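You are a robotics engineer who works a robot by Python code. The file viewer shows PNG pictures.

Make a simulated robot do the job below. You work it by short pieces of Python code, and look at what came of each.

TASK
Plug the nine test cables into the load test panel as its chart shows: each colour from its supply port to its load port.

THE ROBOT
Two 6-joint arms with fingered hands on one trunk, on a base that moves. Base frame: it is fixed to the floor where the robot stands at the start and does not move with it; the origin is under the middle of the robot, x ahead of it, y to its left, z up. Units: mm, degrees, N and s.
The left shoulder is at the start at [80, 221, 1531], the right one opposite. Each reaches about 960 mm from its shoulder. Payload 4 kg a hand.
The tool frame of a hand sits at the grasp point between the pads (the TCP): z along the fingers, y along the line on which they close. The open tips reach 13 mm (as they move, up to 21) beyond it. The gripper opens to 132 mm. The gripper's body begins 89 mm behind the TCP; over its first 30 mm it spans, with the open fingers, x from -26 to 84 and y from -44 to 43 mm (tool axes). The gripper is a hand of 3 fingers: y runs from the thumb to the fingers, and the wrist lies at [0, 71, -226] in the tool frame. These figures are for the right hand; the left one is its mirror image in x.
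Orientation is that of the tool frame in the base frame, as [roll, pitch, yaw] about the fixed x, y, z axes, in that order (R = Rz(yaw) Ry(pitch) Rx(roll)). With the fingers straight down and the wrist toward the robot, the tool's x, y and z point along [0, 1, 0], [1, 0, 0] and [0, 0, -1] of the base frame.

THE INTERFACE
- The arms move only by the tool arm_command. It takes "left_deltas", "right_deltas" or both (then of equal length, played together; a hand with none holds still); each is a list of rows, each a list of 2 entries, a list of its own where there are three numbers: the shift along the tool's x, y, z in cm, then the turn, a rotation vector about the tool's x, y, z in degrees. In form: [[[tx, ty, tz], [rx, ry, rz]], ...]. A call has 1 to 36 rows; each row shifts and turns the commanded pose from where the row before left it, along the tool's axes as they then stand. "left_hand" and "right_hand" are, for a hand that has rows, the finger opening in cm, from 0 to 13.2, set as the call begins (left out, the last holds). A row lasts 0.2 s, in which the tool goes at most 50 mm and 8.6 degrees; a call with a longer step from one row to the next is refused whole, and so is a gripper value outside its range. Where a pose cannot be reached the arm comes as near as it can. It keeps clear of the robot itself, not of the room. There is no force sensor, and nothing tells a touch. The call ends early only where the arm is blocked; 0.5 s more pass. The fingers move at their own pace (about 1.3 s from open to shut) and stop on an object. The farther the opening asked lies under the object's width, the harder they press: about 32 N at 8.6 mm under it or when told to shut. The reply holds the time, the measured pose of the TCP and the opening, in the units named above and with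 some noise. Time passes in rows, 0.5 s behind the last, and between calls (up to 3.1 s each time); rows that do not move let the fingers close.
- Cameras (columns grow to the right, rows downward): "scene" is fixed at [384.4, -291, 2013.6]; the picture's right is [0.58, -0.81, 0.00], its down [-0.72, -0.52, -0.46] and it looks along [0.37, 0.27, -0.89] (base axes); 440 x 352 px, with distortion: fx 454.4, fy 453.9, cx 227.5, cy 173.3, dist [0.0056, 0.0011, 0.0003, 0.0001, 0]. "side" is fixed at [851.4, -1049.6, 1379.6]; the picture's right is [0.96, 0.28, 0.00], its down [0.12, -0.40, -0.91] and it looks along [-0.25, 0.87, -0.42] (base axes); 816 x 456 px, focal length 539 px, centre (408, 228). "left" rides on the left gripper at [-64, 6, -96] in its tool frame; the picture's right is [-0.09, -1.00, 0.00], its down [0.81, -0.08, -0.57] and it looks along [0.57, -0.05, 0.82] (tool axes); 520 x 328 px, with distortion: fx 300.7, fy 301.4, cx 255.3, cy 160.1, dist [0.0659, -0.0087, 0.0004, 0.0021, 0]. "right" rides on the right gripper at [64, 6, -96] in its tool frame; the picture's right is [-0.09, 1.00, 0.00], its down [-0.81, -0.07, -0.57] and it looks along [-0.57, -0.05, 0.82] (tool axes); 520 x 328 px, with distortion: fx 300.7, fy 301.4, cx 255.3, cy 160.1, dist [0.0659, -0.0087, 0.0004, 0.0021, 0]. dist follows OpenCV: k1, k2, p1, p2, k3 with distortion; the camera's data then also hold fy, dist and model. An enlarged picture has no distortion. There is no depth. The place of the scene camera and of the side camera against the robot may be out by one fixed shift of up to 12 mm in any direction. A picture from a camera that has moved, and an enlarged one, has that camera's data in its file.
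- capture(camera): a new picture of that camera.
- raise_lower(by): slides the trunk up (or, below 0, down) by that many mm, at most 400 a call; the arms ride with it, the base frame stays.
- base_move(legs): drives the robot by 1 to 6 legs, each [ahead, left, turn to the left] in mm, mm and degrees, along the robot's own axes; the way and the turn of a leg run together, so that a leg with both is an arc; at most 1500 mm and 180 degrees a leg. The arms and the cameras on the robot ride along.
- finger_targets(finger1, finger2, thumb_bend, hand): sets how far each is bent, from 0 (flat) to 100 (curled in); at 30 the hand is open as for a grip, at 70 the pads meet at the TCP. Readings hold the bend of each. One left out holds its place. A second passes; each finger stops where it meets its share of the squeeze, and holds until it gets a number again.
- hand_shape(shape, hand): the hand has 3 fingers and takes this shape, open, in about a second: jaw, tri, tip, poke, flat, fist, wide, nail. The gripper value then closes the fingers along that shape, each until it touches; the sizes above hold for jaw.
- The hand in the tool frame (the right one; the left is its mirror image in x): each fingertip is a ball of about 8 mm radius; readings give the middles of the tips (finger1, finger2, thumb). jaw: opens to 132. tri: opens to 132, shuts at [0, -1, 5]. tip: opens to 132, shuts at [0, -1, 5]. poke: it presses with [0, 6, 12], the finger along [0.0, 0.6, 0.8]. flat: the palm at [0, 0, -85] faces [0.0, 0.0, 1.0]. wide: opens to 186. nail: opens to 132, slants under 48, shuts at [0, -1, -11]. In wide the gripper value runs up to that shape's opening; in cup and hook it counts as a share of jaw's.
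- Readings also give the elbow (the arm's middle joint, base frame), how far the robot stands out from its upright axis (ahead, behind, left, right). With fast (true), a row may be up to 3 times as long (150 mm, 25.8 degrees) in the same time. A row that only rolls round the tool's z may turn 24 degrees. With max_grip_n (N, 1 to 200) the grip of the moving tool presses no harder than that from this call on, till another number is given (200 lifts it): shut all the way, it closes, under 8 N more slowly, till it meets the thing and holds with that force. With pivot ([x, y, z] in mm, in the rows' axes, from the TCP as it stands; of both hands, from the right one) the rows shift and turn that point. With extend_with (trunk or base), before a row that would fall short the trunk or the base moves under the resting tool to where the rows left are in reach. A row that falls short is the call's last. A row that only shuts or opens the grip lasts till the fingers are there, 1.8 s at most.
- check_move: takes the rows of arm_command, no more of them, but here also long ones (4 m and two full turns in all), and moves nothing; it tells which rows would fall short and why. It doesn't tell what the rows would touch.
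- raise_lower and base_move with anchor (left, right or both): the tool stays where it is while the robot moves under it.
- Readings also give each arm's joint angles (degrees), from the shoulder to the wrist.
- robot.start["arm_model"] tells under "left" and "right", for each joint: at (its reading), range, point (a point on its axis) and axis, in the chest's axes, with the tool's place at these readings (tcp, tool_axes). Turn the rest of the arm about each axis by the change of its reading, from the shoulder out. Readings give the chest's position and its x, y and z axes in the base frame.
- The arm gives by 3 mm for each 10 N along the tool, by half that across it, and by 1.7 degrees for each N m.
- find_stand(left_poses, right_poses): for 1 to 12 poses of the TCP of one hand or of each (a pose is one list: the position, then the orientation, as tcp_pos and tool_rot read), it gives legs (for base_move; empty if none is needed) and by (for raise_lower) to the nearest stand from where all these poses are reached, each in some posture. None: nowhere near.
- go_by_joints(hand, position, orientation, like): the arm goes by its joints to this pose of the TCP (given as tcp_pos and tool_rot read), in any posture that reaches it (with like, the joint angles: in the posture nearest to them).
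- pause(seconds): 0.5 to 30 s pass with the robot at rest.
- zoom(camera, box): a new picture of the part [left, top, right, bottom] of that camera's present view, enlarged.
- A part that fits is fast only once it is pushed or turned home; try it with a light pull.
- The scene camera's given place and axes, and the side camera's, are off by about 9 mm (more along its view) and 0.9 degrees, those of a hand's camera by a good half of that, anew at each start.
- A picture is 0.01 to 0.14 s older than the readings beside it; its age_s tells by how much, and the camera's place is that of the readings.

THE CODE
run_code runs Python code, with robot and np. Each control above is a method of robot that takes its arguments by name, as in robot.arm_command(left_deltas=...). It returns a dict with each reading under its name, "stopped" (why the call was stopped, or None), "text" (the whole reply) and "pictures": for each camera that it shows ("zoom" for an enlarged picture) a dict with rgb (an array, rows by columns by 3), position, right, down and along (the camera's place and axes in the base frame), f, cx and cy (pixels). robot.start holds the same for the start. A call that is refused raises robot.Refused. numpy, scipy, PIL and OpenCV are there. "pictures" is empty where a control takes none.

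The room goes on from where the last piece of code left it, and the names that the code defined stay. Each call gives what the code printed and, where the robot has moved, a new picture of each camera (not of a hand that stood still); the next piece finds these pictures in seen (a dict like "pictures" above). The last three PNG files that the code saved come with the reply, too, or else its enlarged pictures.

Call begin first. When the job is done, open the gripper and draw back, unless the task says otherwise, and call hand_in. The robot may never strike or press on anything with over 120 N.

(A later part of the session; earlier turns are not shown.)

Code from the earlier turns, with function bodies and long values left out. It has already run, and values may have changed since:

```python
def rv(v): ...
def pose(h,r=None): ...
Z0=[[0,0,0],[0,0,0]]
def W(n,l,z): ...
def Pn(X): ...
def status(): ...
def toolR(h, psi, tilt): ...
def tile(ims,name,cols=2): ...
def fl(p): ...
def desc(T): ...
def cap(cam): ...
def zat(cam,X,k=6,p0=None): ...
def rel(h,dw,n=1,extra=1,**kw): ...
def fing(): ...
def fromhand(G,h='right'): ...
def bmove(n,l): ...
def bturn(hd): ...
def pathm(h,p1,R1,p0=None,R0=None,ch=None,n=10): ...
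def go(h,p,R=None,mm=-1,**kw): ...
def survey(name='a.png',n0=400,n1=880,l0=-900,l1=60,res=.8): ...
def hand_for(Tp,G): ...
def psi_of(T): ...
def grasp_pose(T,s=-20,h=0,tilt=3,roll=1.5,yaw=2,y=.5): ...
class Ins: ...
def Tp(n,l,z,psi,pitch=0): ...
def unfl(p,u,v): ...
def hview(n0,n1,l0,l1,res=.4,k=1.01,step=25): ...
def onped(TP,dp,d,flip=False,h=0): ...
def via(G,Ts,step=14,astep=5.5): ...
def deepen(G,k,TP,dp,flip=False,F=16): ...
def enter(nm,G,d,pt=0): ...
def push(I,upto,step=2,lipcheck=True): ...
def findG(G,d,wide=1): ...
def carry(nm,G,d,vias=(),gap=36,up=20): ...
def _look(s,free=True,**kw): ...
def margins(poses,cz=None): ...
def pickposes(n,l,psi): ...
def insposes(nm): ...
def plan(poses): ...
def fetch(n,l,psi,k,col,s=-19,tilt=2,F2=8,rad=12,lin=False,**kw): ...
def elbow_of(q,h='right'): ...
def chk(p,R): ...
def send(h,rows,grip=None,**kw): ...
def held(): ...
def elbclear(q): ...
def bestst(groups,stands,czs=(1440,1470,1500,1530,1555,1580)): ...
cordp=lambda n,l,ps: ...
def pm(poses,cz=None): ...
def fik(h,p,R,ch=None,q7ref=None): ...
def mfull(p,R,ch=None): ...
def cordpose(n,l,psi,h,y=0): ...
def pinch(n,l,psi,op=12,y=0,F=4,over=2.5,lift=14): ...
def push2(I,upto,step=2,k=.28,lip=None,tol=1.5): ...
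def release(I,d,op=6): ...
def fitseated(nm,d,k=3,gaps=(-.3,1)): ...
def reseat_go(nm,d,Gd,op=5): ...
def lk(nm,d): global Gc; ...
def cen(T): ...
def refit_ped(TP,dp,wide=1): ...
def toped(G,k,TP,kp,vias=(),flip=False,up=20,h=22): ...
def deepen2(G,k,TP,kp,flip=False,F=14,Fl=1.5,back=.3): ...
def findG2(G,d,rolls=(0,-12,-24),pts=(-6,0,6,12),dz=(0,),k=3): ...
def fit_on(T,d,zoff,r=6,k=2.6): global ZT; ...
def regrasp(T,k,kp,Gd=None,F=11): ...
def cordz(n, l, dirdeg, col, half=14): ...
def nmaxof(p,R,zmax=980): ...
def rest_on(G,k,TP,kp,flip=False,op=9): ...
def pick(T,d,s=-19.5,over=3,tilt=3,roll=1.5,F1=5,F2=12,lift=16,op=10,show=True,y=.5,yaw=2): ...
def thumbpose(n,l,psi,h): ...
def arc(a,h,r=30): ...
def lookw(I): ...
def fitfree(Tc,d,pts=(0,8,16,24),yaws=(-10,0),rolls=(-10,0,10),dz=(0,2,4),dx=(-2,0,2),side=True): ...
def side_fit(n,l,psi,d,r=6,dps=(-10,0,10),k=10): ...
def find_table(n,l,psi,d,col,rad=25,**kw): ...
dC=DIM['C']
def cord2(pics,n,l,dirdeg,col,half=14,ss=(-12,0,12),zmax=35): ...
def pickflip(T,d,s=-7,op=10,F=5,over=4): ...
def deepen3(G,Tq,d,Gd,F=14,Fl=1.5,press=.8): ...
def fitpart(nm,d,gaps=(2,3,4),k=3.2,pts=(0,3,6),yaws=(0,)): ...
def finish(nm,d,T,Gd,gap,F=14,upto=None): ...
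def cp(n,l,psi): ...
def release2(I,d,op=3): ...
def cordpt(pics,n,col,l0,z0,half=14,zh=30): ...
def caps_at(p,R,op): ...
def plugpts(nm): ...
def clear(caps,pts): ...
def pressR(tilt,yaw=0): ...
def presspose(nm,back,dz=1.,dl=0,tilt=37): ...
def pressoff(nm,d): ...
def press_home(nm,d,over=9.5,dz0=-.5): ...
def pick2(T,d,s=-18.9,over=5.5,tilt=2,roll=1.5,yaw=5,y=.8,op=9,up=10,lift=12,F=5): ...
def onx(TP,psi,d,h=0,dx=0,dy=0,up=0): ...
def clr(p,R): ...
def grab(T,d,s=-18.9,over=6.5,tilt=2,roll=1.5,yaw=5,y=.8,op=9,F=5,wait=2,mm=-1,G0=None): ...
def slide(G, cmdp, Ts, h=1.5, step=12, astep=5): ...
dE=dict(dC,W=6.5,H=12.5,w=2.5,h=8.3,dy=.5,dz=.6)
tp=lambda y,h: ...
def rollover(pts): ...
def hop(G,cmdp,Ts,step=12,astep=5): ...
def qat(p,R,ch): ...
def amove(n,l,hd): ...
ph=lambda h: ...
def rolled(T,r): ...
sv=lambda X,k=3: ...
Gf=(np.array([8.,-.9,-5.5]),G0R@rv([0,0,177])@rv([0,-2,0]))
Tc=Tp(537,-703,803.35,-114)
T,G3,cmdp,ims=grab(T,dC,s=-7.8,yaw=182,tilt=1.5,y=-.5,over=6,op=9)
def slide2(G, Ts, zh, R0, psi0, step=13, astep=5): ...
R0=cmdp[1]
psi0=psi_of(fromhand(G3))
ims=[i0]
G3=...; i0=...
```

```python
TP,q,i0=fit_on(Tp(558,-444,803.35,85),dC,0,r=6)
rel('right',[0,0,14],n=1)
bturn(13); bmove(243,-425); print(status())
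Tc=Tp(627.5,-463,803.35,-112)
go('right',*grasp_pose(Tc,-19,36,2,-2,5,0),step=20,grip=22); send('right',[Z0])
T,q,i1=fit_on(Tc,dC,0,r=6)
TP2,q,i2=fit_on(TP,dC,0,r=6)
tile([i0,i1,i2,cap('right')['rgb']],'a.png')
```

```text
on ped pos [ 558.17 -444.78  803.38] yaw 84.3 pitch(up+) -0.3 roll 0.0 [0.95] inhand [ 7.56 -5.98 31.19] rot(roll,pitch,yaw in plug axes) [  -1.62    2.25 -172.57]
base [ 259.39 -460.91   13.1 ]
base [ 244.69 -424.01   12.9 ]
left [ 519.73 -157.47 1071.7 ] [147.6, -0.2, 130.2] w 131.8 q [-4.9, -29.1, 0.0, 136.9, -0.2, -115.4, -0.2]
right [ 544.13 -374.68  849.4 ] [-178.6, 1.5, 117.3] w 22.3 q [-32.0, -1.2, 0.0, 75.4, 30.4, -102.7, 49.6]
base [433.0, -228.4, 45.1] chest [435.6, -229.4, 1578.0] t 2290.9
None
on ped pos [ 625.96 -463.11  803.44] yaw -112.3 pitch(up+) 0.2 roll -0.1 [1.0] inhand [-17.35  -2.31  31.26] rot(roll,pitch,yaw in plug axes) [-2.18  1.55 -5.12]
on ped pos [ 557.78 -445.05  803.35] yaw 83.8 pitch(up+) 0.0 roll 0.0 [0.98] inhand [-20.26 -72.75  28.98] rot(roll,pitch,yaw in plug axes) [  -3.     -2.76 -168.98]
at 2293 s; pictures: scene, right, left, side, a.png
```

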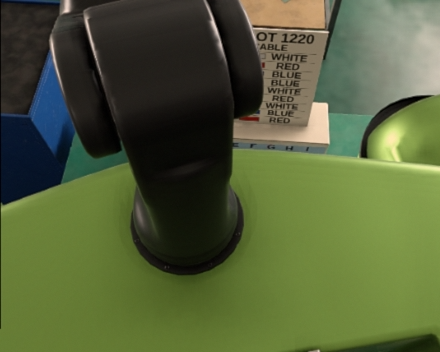

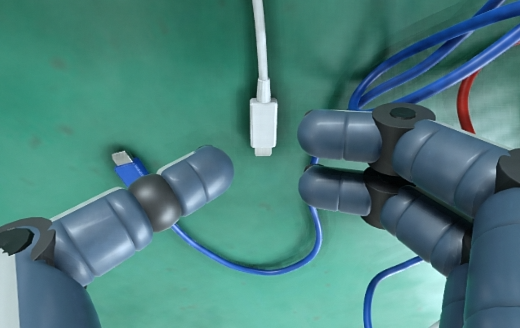

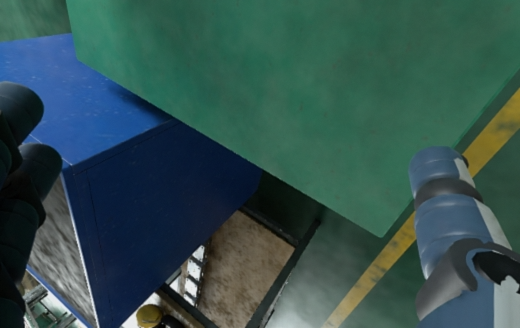

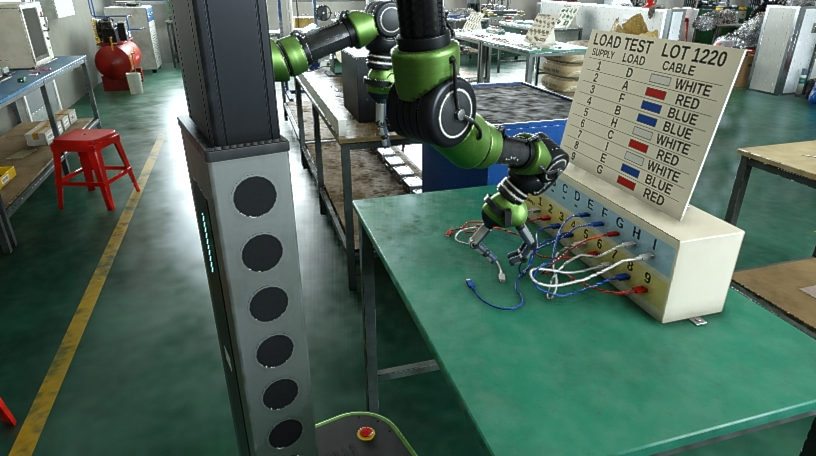

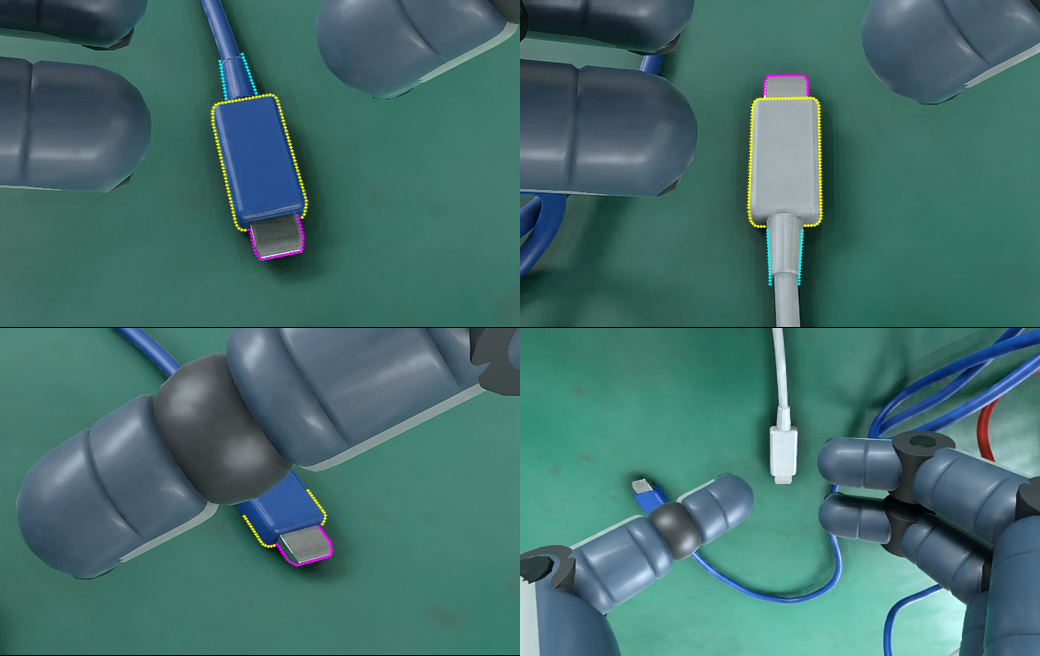

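```python
T,G,cmdp,ims=grab(T,dC,s=-19.2,op=7,y=.3)
ims.append(zat('side',T[0]+W(20,0,10),7)['rgb'][64:392,148:668])
tile(ims,'a.png')
```

```text
on ped pos [ 627.5  -463.6   803.53] yaw -112.2 pitch(up+) 0.1 roll -0.0 [0.93] inhand [-19.37  -2.58  11.53] rot(roll,pitch,yaw in plug axes) [ 1.39  1.95 -5.25]
on ped pos [ 626.57 -461.72  803.19] yaw -112.3 pitch(up+) -0.3 roll 0.0 [0.92] inhand [-17.7   -2.36  -2.06] rot(roll,pitch,yaw in plug axes) [ 1.36  2.55 -4.75]
on ped pos [ 626.1  -462.7   803.36] yaw -112.2 pitch(up+) -0.1 roll -0.0 [0.94] inhand [-19.45  -2.01  -5.4 ] rot(roll,pitch,yaw in plug axes) [ 1.52  1.92 -4.88]
down z 797.3
inhand [-20.18  -3.09  -6.26] rot(roll,pitch,yaw in plug axes) [ 2.18  2.65 -6.95] [0.94] w 9.2 tips [[11.0, 9.7, -11.7], [-11.8, 11.3, -10.8], [-0.6, -13.3, -14.0]]
at 2301 s; pictures: scene, right, side, a.png
```

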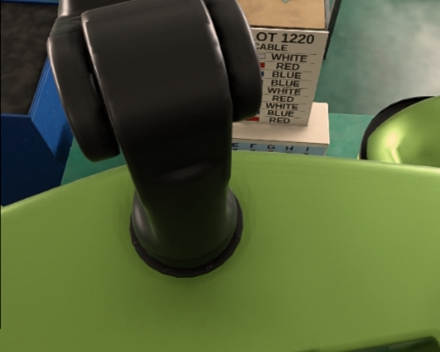

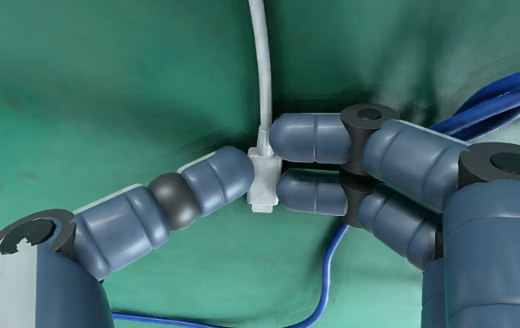

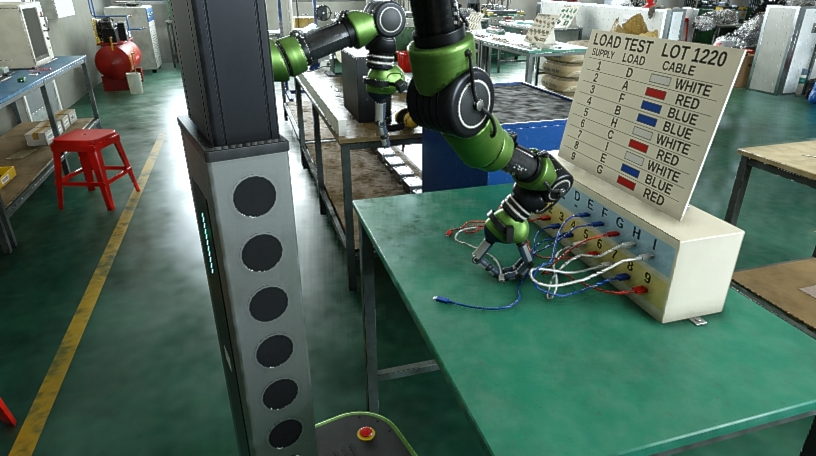

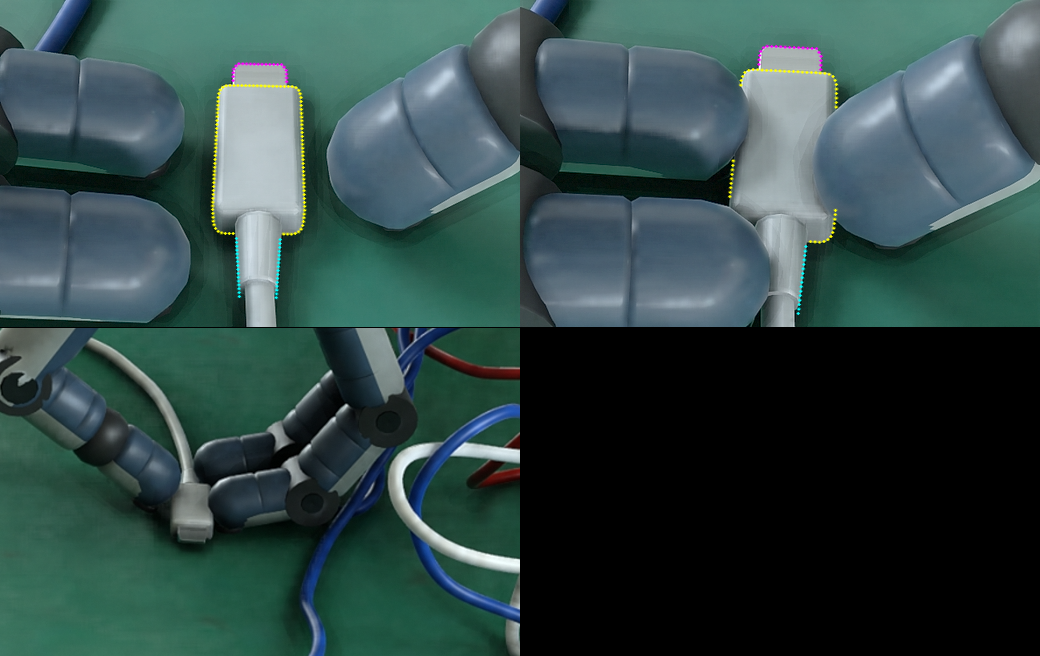

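```python
survey('a.png',440,720,-640,-340,.35)
```

```text
at 2301 s; pictures: a.png
```

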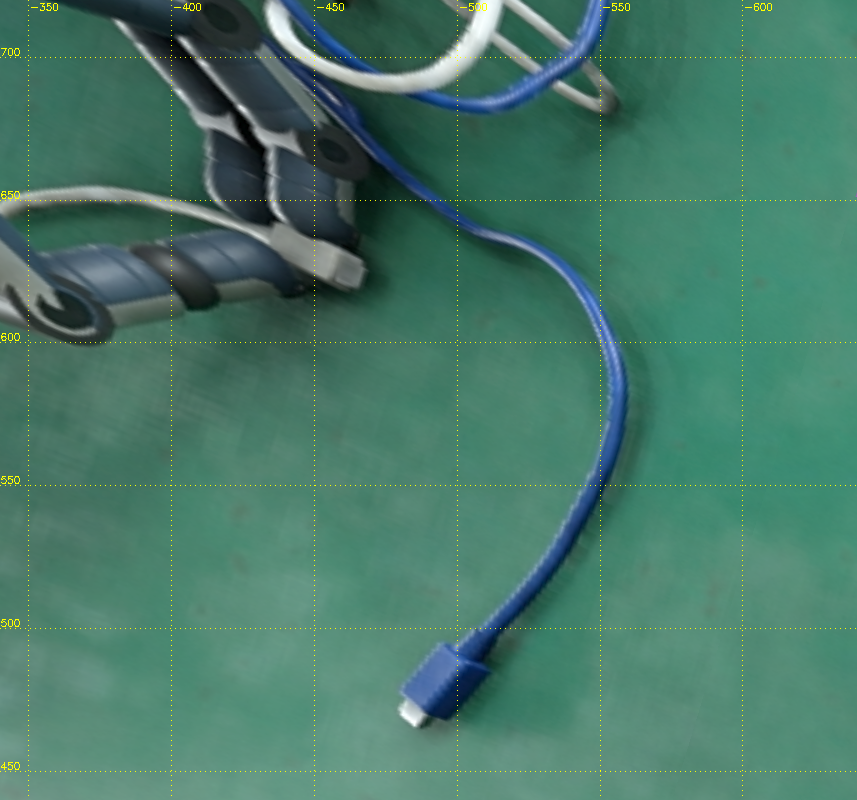

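```python
Tn=fromhand(G); slide(G,cmdp,[Tp(603,-459,803.35,-118)],h=1.2,step=8)
rel('right',[0,0,-1]); send('right',[Z0]*2,grip=20,max_grip_n=200); rel('right',[0,0,36],n=3)
TW,q,i0=fit_on(Tp(606,-460,803.35,-116),dC,0,r=7.5)
tile([i0,zat('side',W(545,-520,805),5)['rgb'][64:392,148:668]],'b.png')
survey('a.png',440,720,-640,-340,.35)
```

```text
[ 610.81 -441.26  798.  ] w 7.3 tips [[11.0, 9.7, -11.7], [-11.8, 11.3, -10.8], [0.3, -12.4, -12.7]]
on ped pos [ 602.57 -458.79  803.28] yaw -118.5 pitch(up+) -0.2 roll 0.0 [0.99] inhand [-19.29  -1.33  31.57] rot(roll,pitch,yaw in plug axes) [ 1.58  2.31 -7.61]
at 2305 s; pictures: scene, right, side, b.png, a.png
```

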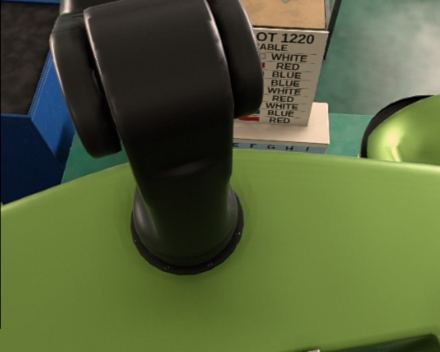

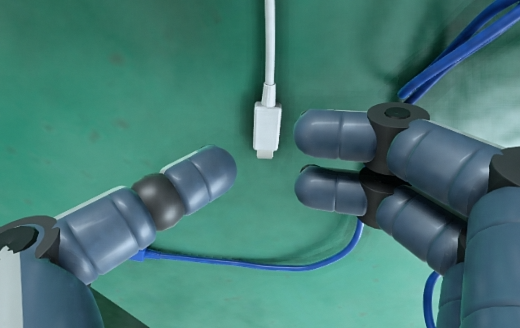

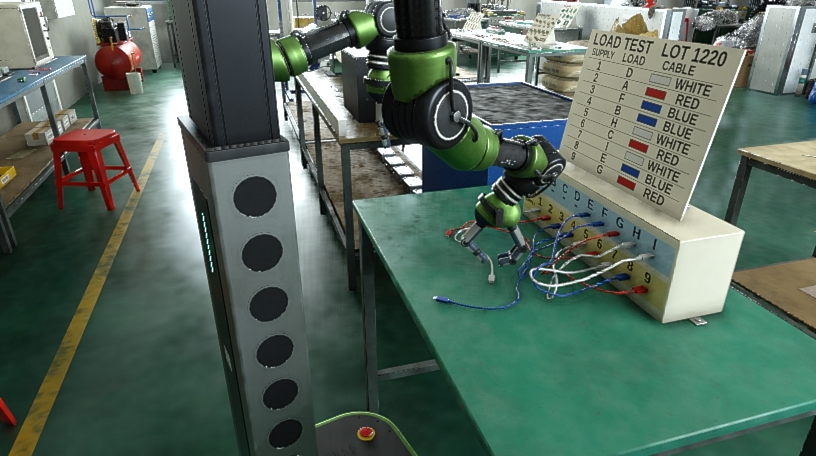

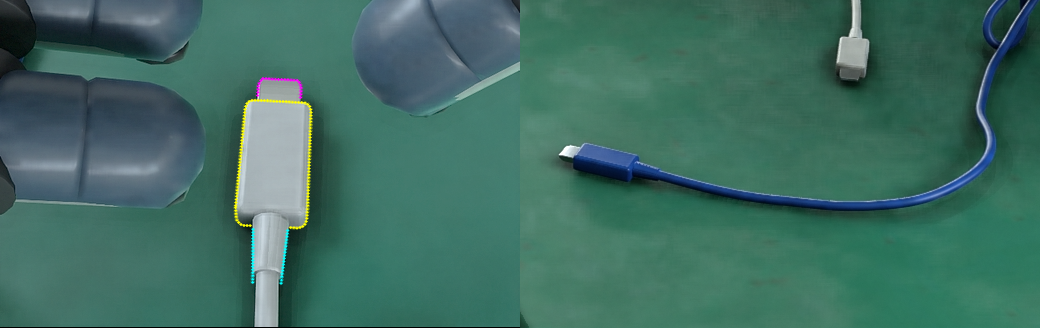

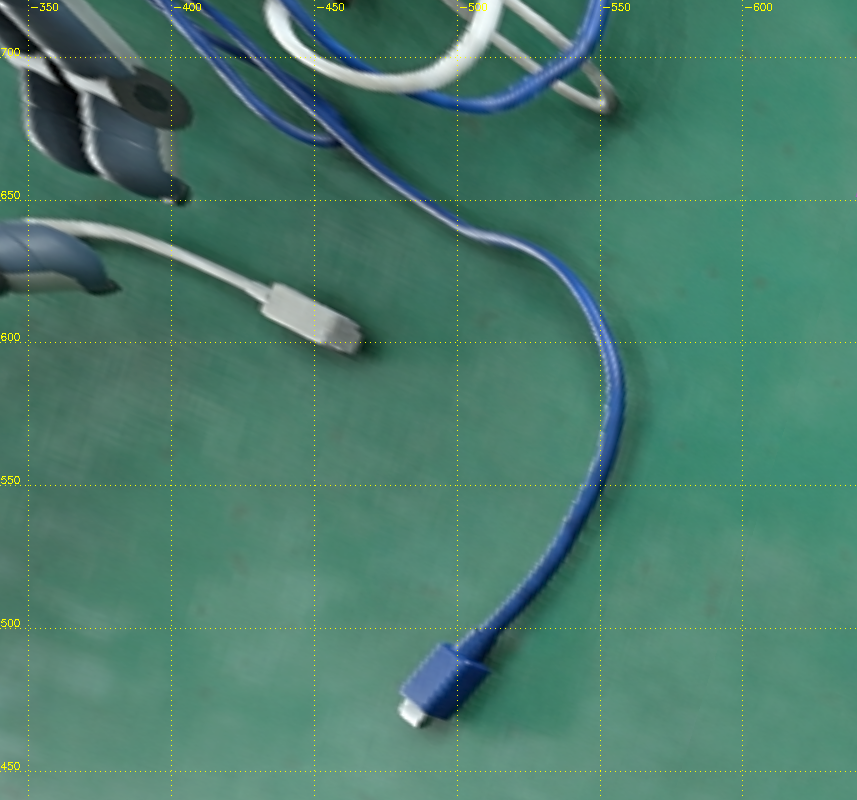

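```python
Tf,i0=side_fit(480,-497,140,dC,r=8); Te,i1=side_fit(478,-499,140,dE,r=8)
tile([i0,i1],'a.png')
```

```text
pos [ 472.37 -488.62  803.35] yaw 138.9 pitch(up+) 0.1 roll 0.2 [0.92]
pos [ 470.22 -495.3   806.35] yaw 142.4 pitch(up+) 0.0 roll -0.0 [0.29]
at 2305 s; pictures: a.png
```

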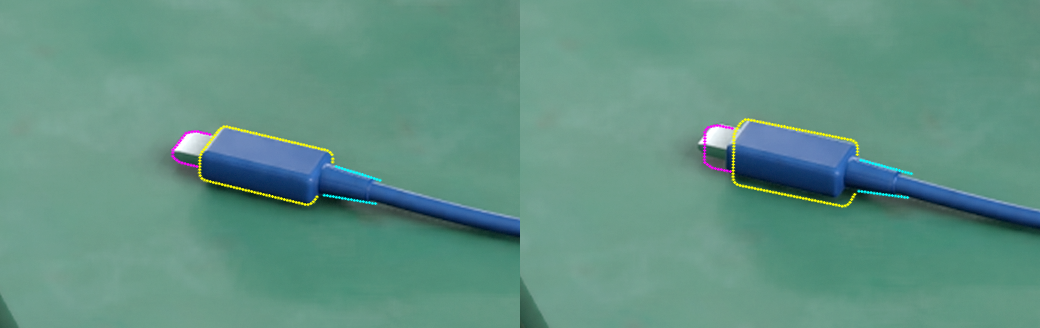

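```python
T=Tf
print([qat(*grasp_pose(T,-8,h,1.5,1.5,182,0),None) for h in (32,-5)])
print([qat(*hand_for(t,Gf),None)[1] for t in (Tp(500,-470,803.35,110),Tp(531,-448,803.35,74))])
print(pathm('right',*grasp_pose(T,-8,32,1.5,1.5,182,0)))
```

```text
[(array([ -38.,  -16.,    0.,   86.,   -1., -112.,    1.]), 3), (array([ -39.,  -13.,    0.,   76.,   -1., -105.,    1.]), 10)]
[11, 20]
(np.float64(2.7846643319378472), array([ -38.49,  -15.57,    0.  ,   85.6 ,   -0.66, -111.59,    1.12]))
at 2305 s; pictures: none, as the robot has not moved
```

```python
go('right',*grasp_pose(T,-8,28,1.5,1.5,182,0),step=20,grip=22); send('right',[Z0])
T,q,i0=fit_on(T,dC,0,r=4.5)
T,G3,cmdp,ims=grab(T,dC,s=-7.8,yaw=182,tilt=1.5,y=-.5,over=6,op=9)
R0=cmdp[1]; psi0=psi_of(fromhand(G3))
slide(G3,cmdp,[Tp(492,-468,803.35,112),Tp(535,-448,803.35,76),Tp(552,-446,803.35,62),Tp(532,-449,803.35,66)],h=1.2)
G3,q,i1=findG(G3,dC); print(desc(fromhand(G3)))
send('right',[Z0]*2,grip=22,max_grip_n=200); rel('right',[0,0,32],n=4)
TP,q,i2=fit_on(Tp(530,-450,803.35,76),dC,0,r=7.5)
tile([i1,i2,cap('right')['rgb']],'a.png')
```

```text
on ped pos [ 472.58 -488.98  803.3 ] yaw 138.8 pitch(up+) -0.0 roll 0.0 [0.98] inhand [ 9.01  1.   22.59] rot(roll,pitch,yaw in plug axes) [  2.97  -2.06 178.05]
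on ped pos [ 472.11 -488.75  803.33] yaw 138.8 pitch(up+) -0.3 roll 0.1 [0.99] inhand [ 6.83  0.46 11.35] rot(roll,pitch,yaw in plug axes) [  1.19  -2.06 178.08]
on ped pos [ 473.44 -488.72  803.38] yaw 138.8 pitch(up+) -0.6 roll 0.0 [1.0] inhand [ 8.76 -0.78 -2.44] rot(roll,pitch,yaw in plug axes) [  1.92  -2.03 177.8 ]
on ped pos [ 471.32 -489.01  803.3 ] yaw 138.8 pitch(up+) -0.2 roll 0.0 [0.98] inhand [ 8.54  0.03 -6.49] rot(roll,pitch,yaw in plug axes) [  1.6   -2.84 177.7 ]
down z 797.0
inhand [ 7.5  -0.1  -6.23] rot(roll,pitch,yaw in plug axes) [  0.08  -2.79 173.76] [1.0] w 11.3 tips [[12.0, 11.8, -12.6], [-12.2, 11.7, -11.3], [0.3, -12.8, -13.6]]
[ 530.51 -458.05  797.  ] w 9.9 tips [[11.3, 12.3, -11.5], [-12.2, 11.7, -11.3], [0.2, -13.2, -12.8]]
inhand [ 7.77  0.22 -5.8 ] rot(roll,pitch,yaw in plug axes) [  1.31  -4.61 174.17] [0.97] w 9.9 tips [[11.3, 12.3, -11.5], [-12.2, 11.7, -11.3], [0.2, -13.2, -12.8]]
pos [ 533.33 -450.65  802.62] yaw 66.1 pitch(up+) -0.4 roll -1.6
on ped pos [ 522.62 -455.97  803.35] yaw 83.7 pitch(up+) 0.0 roll 0.0 [0.06] inhand [ 0.16 -7.74 27.17] rot(roll,pitch,yaw in plug axes) [  -1.54    2.38 -168.14]
at 2323 s; pictures: scene, right, side, a.png
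```

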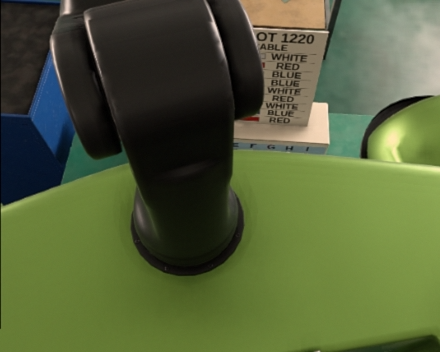

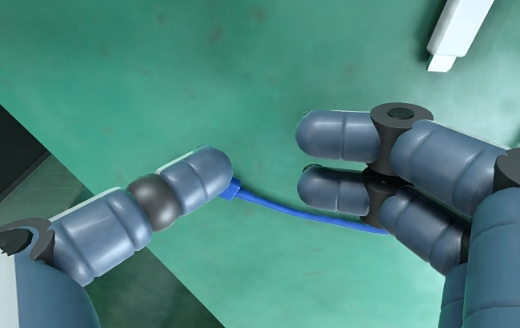

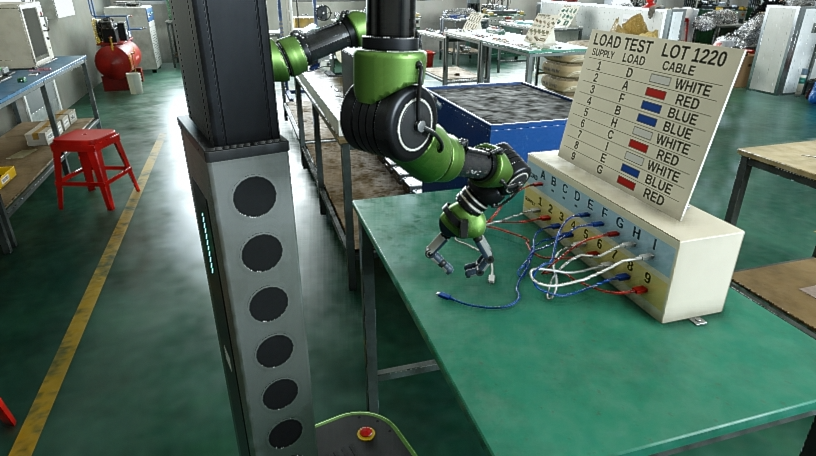

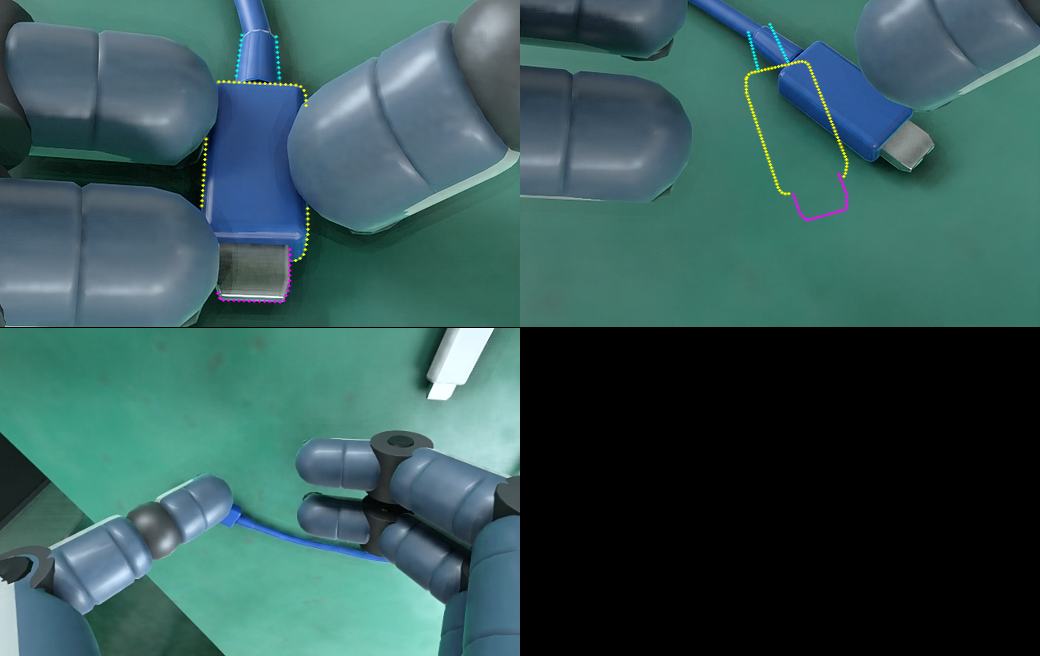

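```python
go('right',W(545,-520,850),toolR('right',-70,2)@rv([-4,0,0]),step=20); go('right',W(542,-545,838),toolR('right',-25,1),step=20); send('right',[Z0])
tile([hview(490,610,-600,-470,.25,step=10)],'b.png',1)
survey('a.png',440,720,-640,-340,.35); print(status())
```

```text
left [ 519.14 -157.46 1071.  ] [147.6, -0.2, 130.2] w 131.8 q [-4.9, -29.1, 0.0, 136.9, -0.2, -115.4, -0.2]
right [ 544.03 -545.62  839.6 ] [179.6, 1.2, -172.6] w 22.1 q [-22.9, -16.8, 0.0, 88.6, -19.8, -106.4, -28.5]
base [433.0, -228.4, 45.1] chest [434.3, -228.9, 1577.9] t 2327.9
None
at 2328 s; pictures: scene, right, side, b.png, a.png
```

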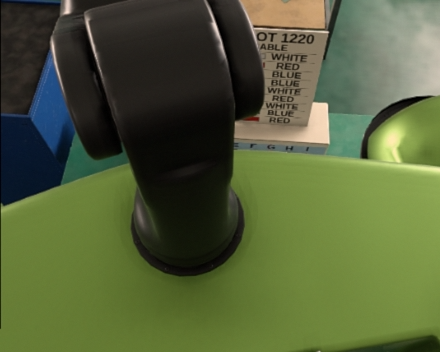

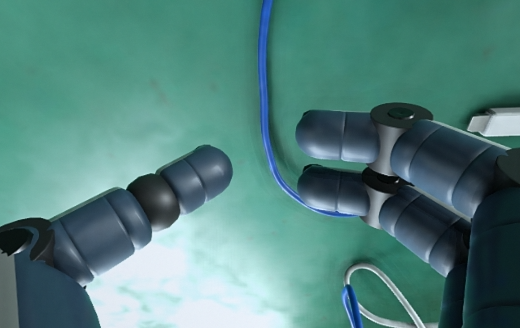

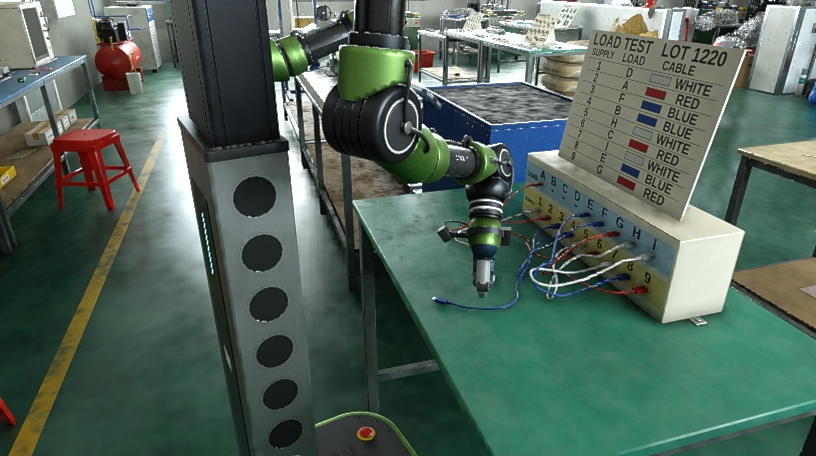

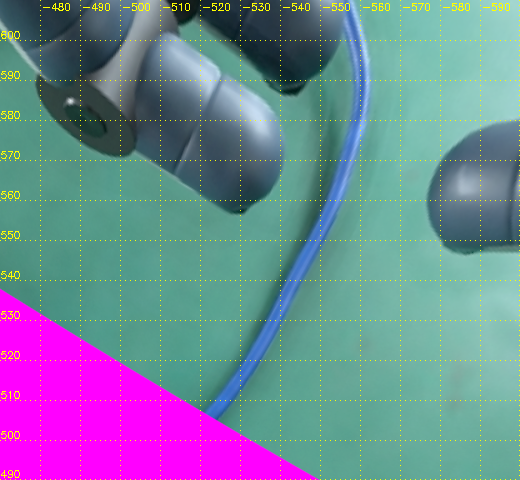

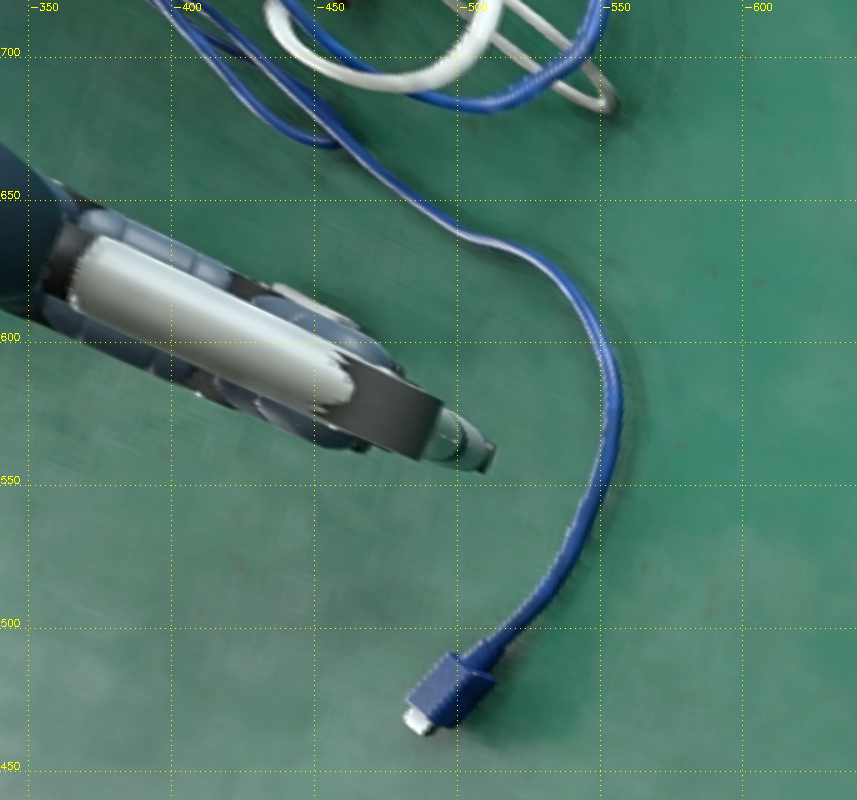

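```python
go('right',*cordpose(543,-546,-25,14,1.5),step=10,grip=14); send('right',[Z0]); go('right',*cordpose(543,-546,-25,-2,1.5),step=5); send('right',[Z0]); print(pose('right')[0][2])
sv=lambda X,k=3:zat('side',X,k)['rgb'][64:392,148:668]
ims=[fl(zat('right',W(543,-546,803),2.2))]
for g in (5,1.5):
    send('right',[Z0]*4,grip=g,max_grip_n=3); print(fing()); ims.append(fl(zat('right',W(540,-545,803),1.6)))
ims.append(sv(W(535,-510,805),4))
tile(ims,'a.png')
```

```text
798.8
w 11.0 tips [[11.0, 11.5, -10.7], [-12.1, 12.2, -10.9], [0.6, -12.4, -14.4]]
w 11.0 tips [[11.0, 11.5, -10.7], [-12.1, 12.2, -10.9], [0.6, -12.4, -14.4]]
at 2334 s; pictures: scene, right, side, a.png
```

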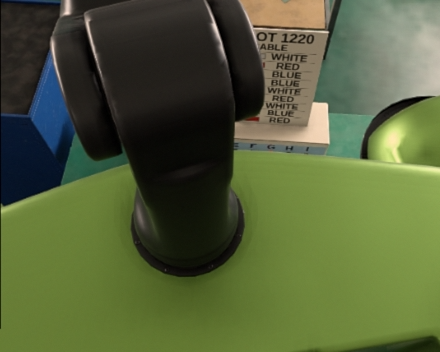

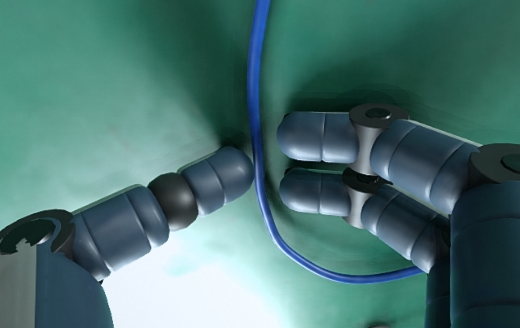

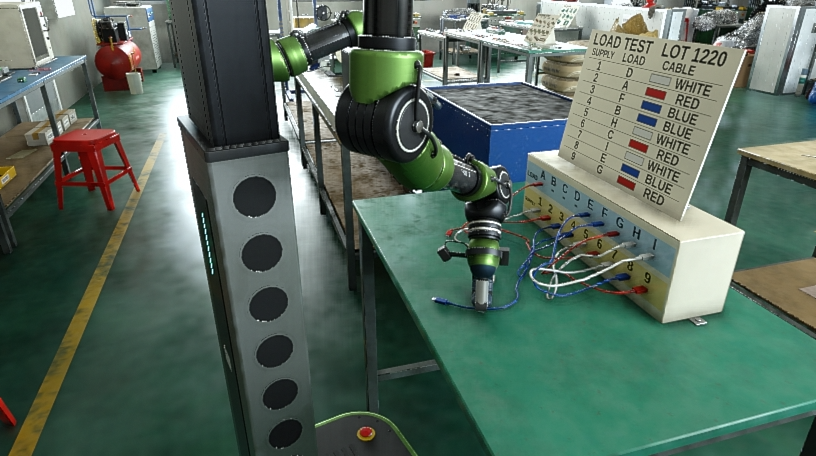

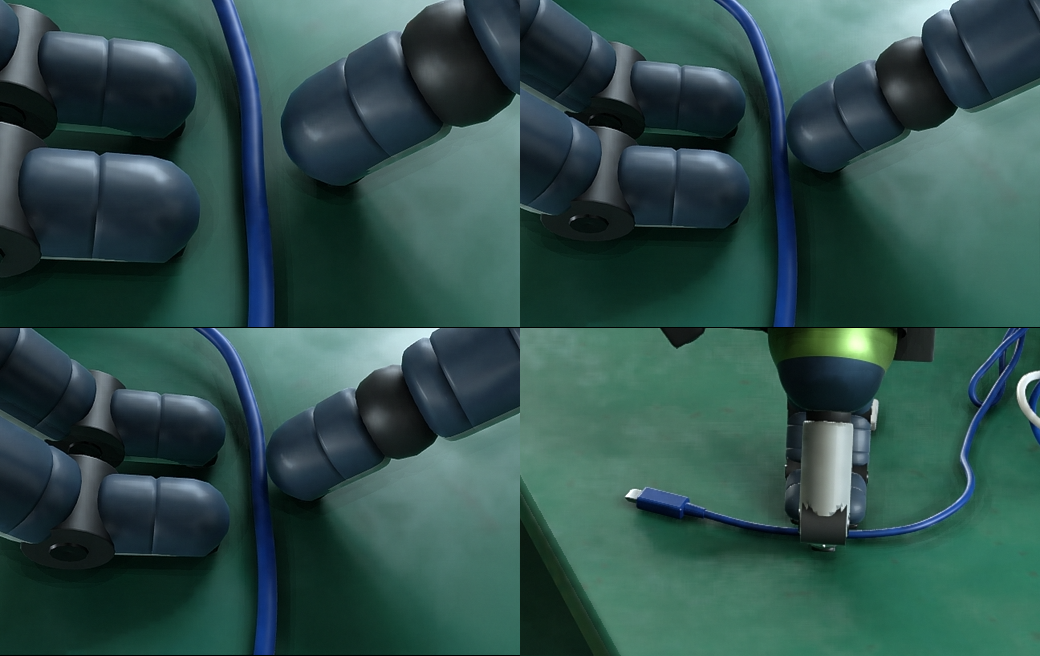

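```python
ims=[]
rel('right',[0,0,1.3])
for g in (4,0):
    send('right',[Z0]*5,grip=g,max_grip_n=6); print(fing()); ims.append(fl(zat('right',W(540,-545,803),1.6))); ims.append(sv(W(535,-510,805),4))
tile(ims,'a.png')
```

```text
w 4.2 tips [[12.2, 9.8, -11.1], [-12.0, 10.4, -10.3], [-0.5, -10.6, -13.1]]
w 0.0 tips [[12.5, 3.4, -11.1], [-12.1, 4.4, -10.4], [-0.1, -5.5, -12.4]]
at 2338 s; pictures: scene, right, side, a.png
```

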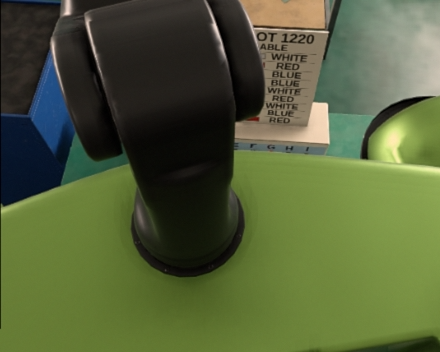

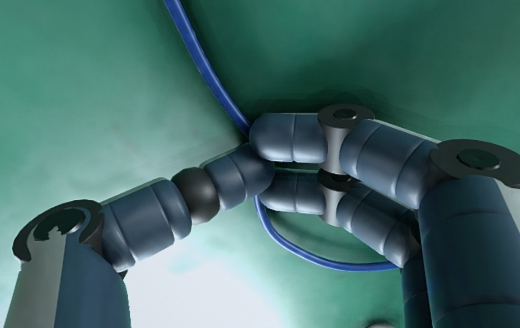

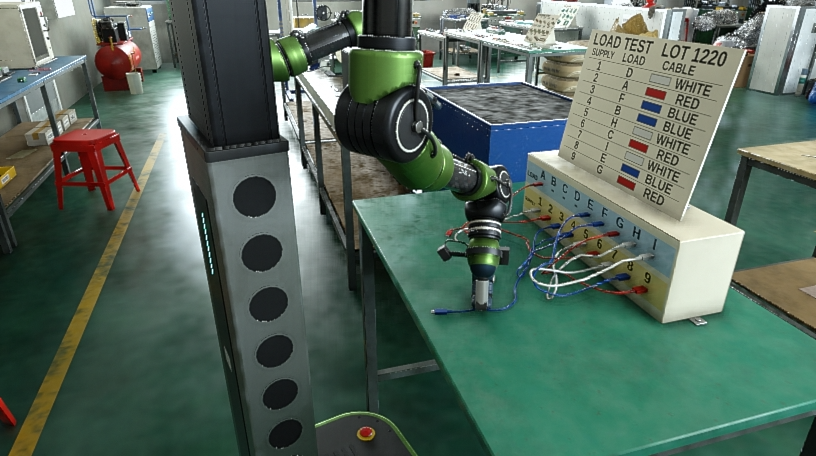

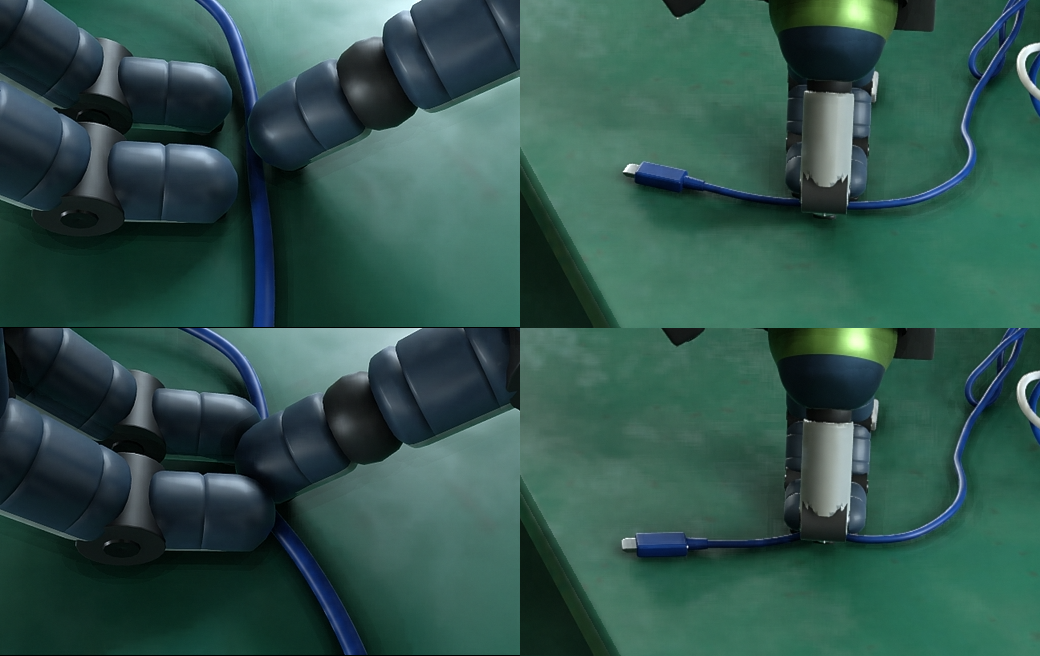

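```python
send('right',[Z0]*2,grip=16,max_grip_n=200); rel('right',[0,0,32],n=3)
survey('a.png',420,700,-640,-340,.35)
for ps in (-100,-150,-180,-195,-205): print(ps,[qat(*cordpose(543,-546,ps,h),None) for h in (28,-2)])
```

```text
-100 [(array([  -2.,  -14.,    0.,   84.,   16., -107.,   25.]), 8), (array([  -2.,  -12.,    0.,   76.,   16., -101.,   24.]), 14)]
-150 [(array([  9., -20.,   0.,  88.,  35., -89.,  58.]), 14), (array([  9., -17.,   0.,  80.,  35., -85.,  55.]), 15)]
-180 [(array([ 11., -25.,   0.,  91.,  43., -72.,  76.]), 6), (array([ 11., -22.,   0.,  84.,  44., -69.,  73.]), 9)]
-195 [(array([ 11., -27.,   0.,  93.,  45., -61.,  87.]), 6), (array([ 11., -25.,   0.,  85.,  47., -58.,  83.]), 8)]
-205 [(array([  9., -29.,   0.,  93.,  45., -53.,  95.]), 7), (array([  9., -26.,   0.,  86.,  48., -50.,  91.]), 9)]
at 2342 s; pictures: scene, right, side, a.png
```

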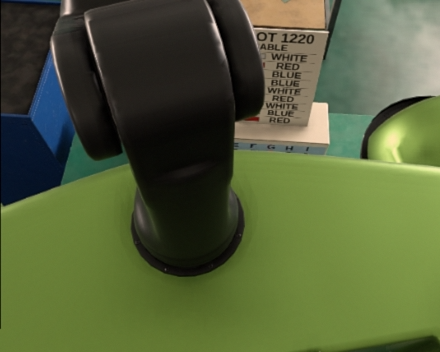

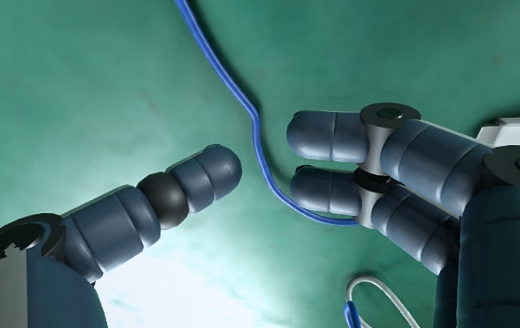

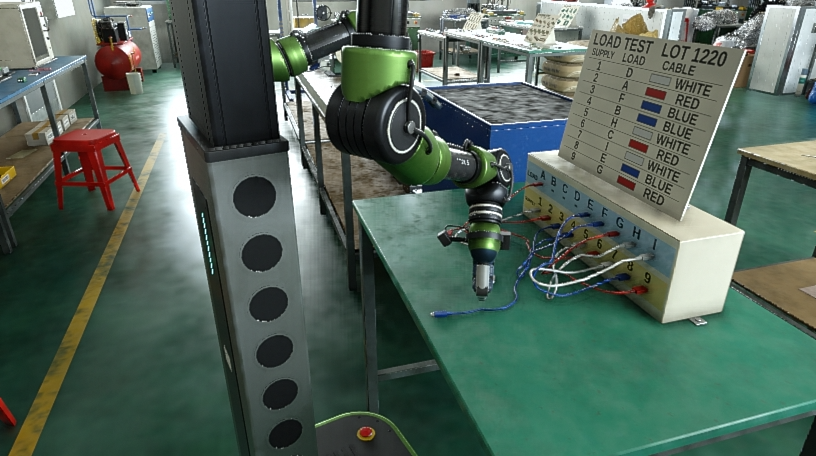

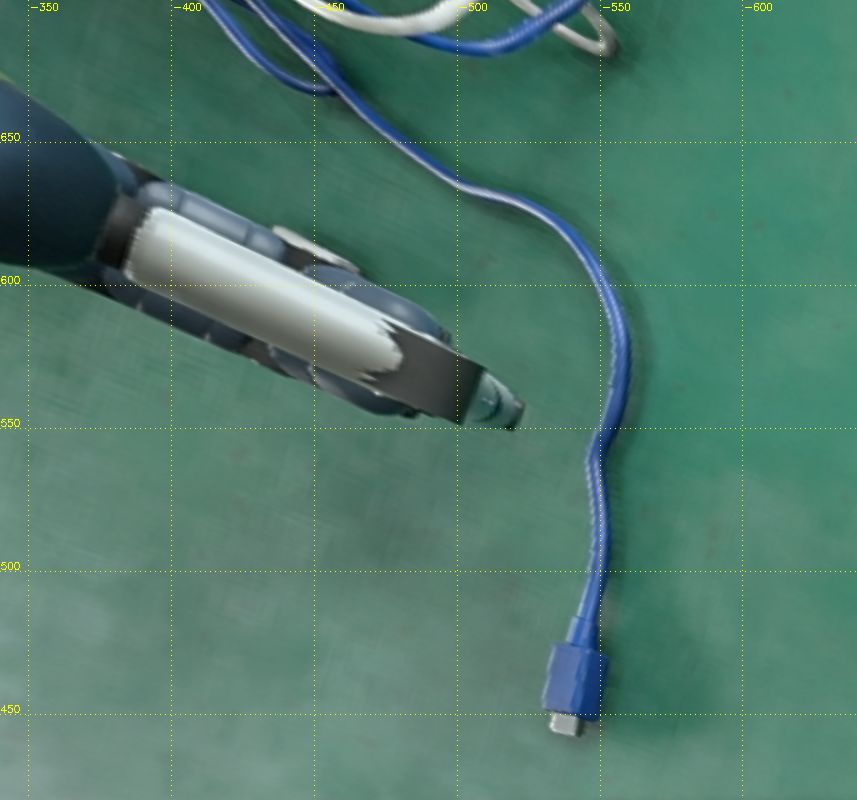

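```python
def bend(n,l,psi,g=0):
    go('right',*cordpose(n,l,psi,14,1.5),step=12,grip=14,max_grip_n=200); send('right',[Z0]); i0=fl(zat('right',W(n,l,803),2.0))
    go('right',*cordpose(n,l,psi,-1.0,1.5),step=5); send('right',[Z0]); print('z',pose('right')[0][2])
    send('right',[Z0]*6,grip=g,max_grip_n=6); print(fing()); i1=fl(zat('right',W(n,l,803),1.6))
    send('right',[Z0]*2,grip=16,max_grip_n=200); rel('right',[0,0,26],n=3)
    return [i0,i1]
go('right',*cordpose(540,-548,-100,28),step=20); go('right',*cordpose(540,-548,-187,28),step=20)
ims=bend(540,-548.5,-187)
tile(ims,'b.png'); survey('a.png',420,700,-640,-340,.35)
```

```text
z 798.8
w 0.1 tips [[12.0, 4.5, -9.3], [-12.5, 3.8, -9.7], [-0.4, -5.6, -12.1]]
at 2355 s; pictures: scene, right, side, b.png, a.png
```

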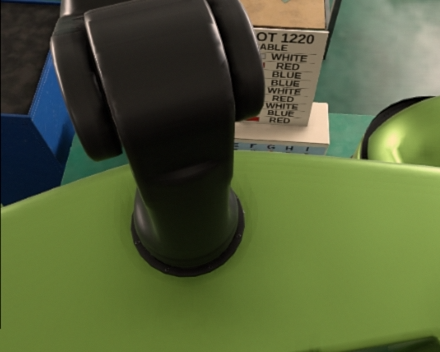

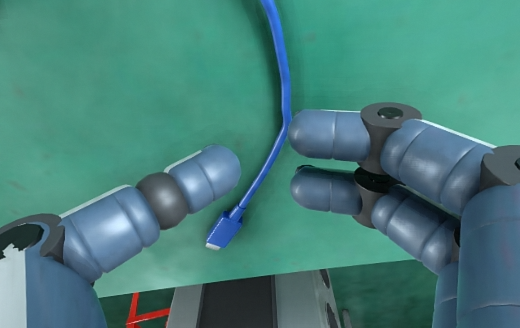

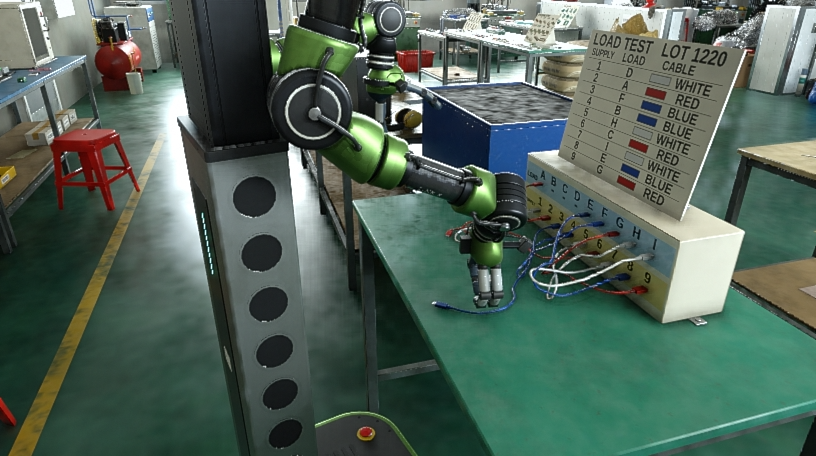

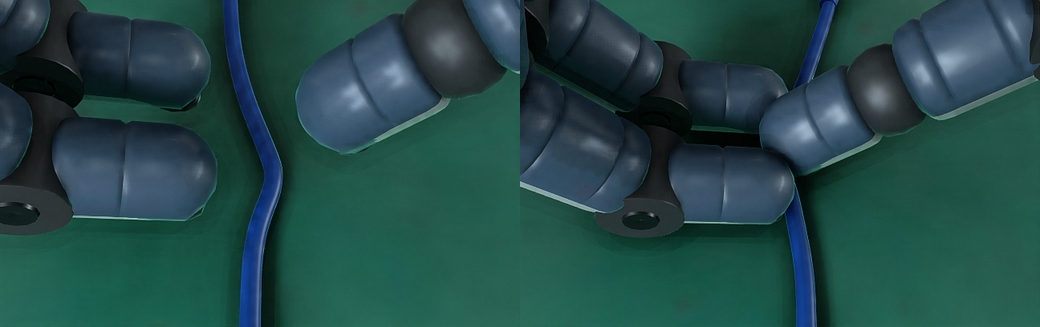

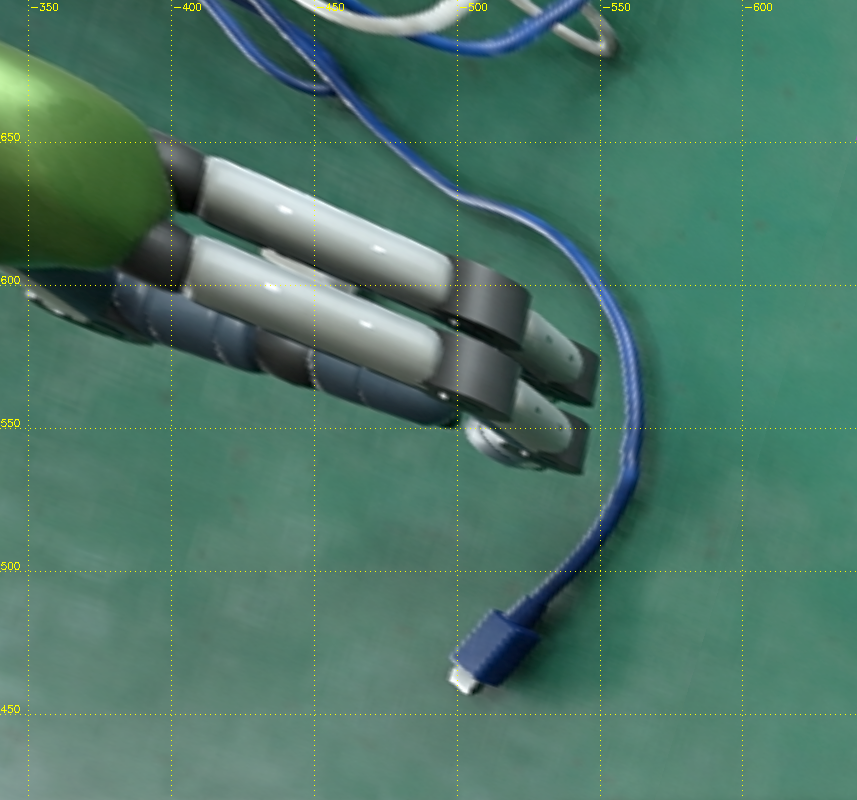

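```python
def bend(n,l,psi,g=0,over=2.2,F=9):
    go('right',*cordpose(n,l,psi,14,1.5),step=12,grip=14,max_grip_n=200); send('right',[Z0]); i0=fl(zat('right',W(n,l,803),2.0))
    go('right',*cordpose(n,l,psi,-over,1.5),step=5); send('right',[Z0]); print('z',pose('right')[0][2])
    send('right',[Z0]*6,grip=g,max_grip_n=F); print(fing()); i1=fl(zat('right',W(n,l,803),1.6))
    send('right',[Z0]*2,grip=16,max_grip_n=200); rel('right',[0,0,26],n=3)
    return [i0,i1]
ims=bend(562,-562,-179)
tile(ims,'b.png'); survey('a.png',420,700,-640,-340,.35)
```

```text
z 797.2
w 0.0 tips [[12.0, 4.4, -10.4], [-12.4, 3.4, -10.4], [-0.2, -6.4, -12.6]]
at 2363 s; pictures: scene, right, side, b.png, a.png
```

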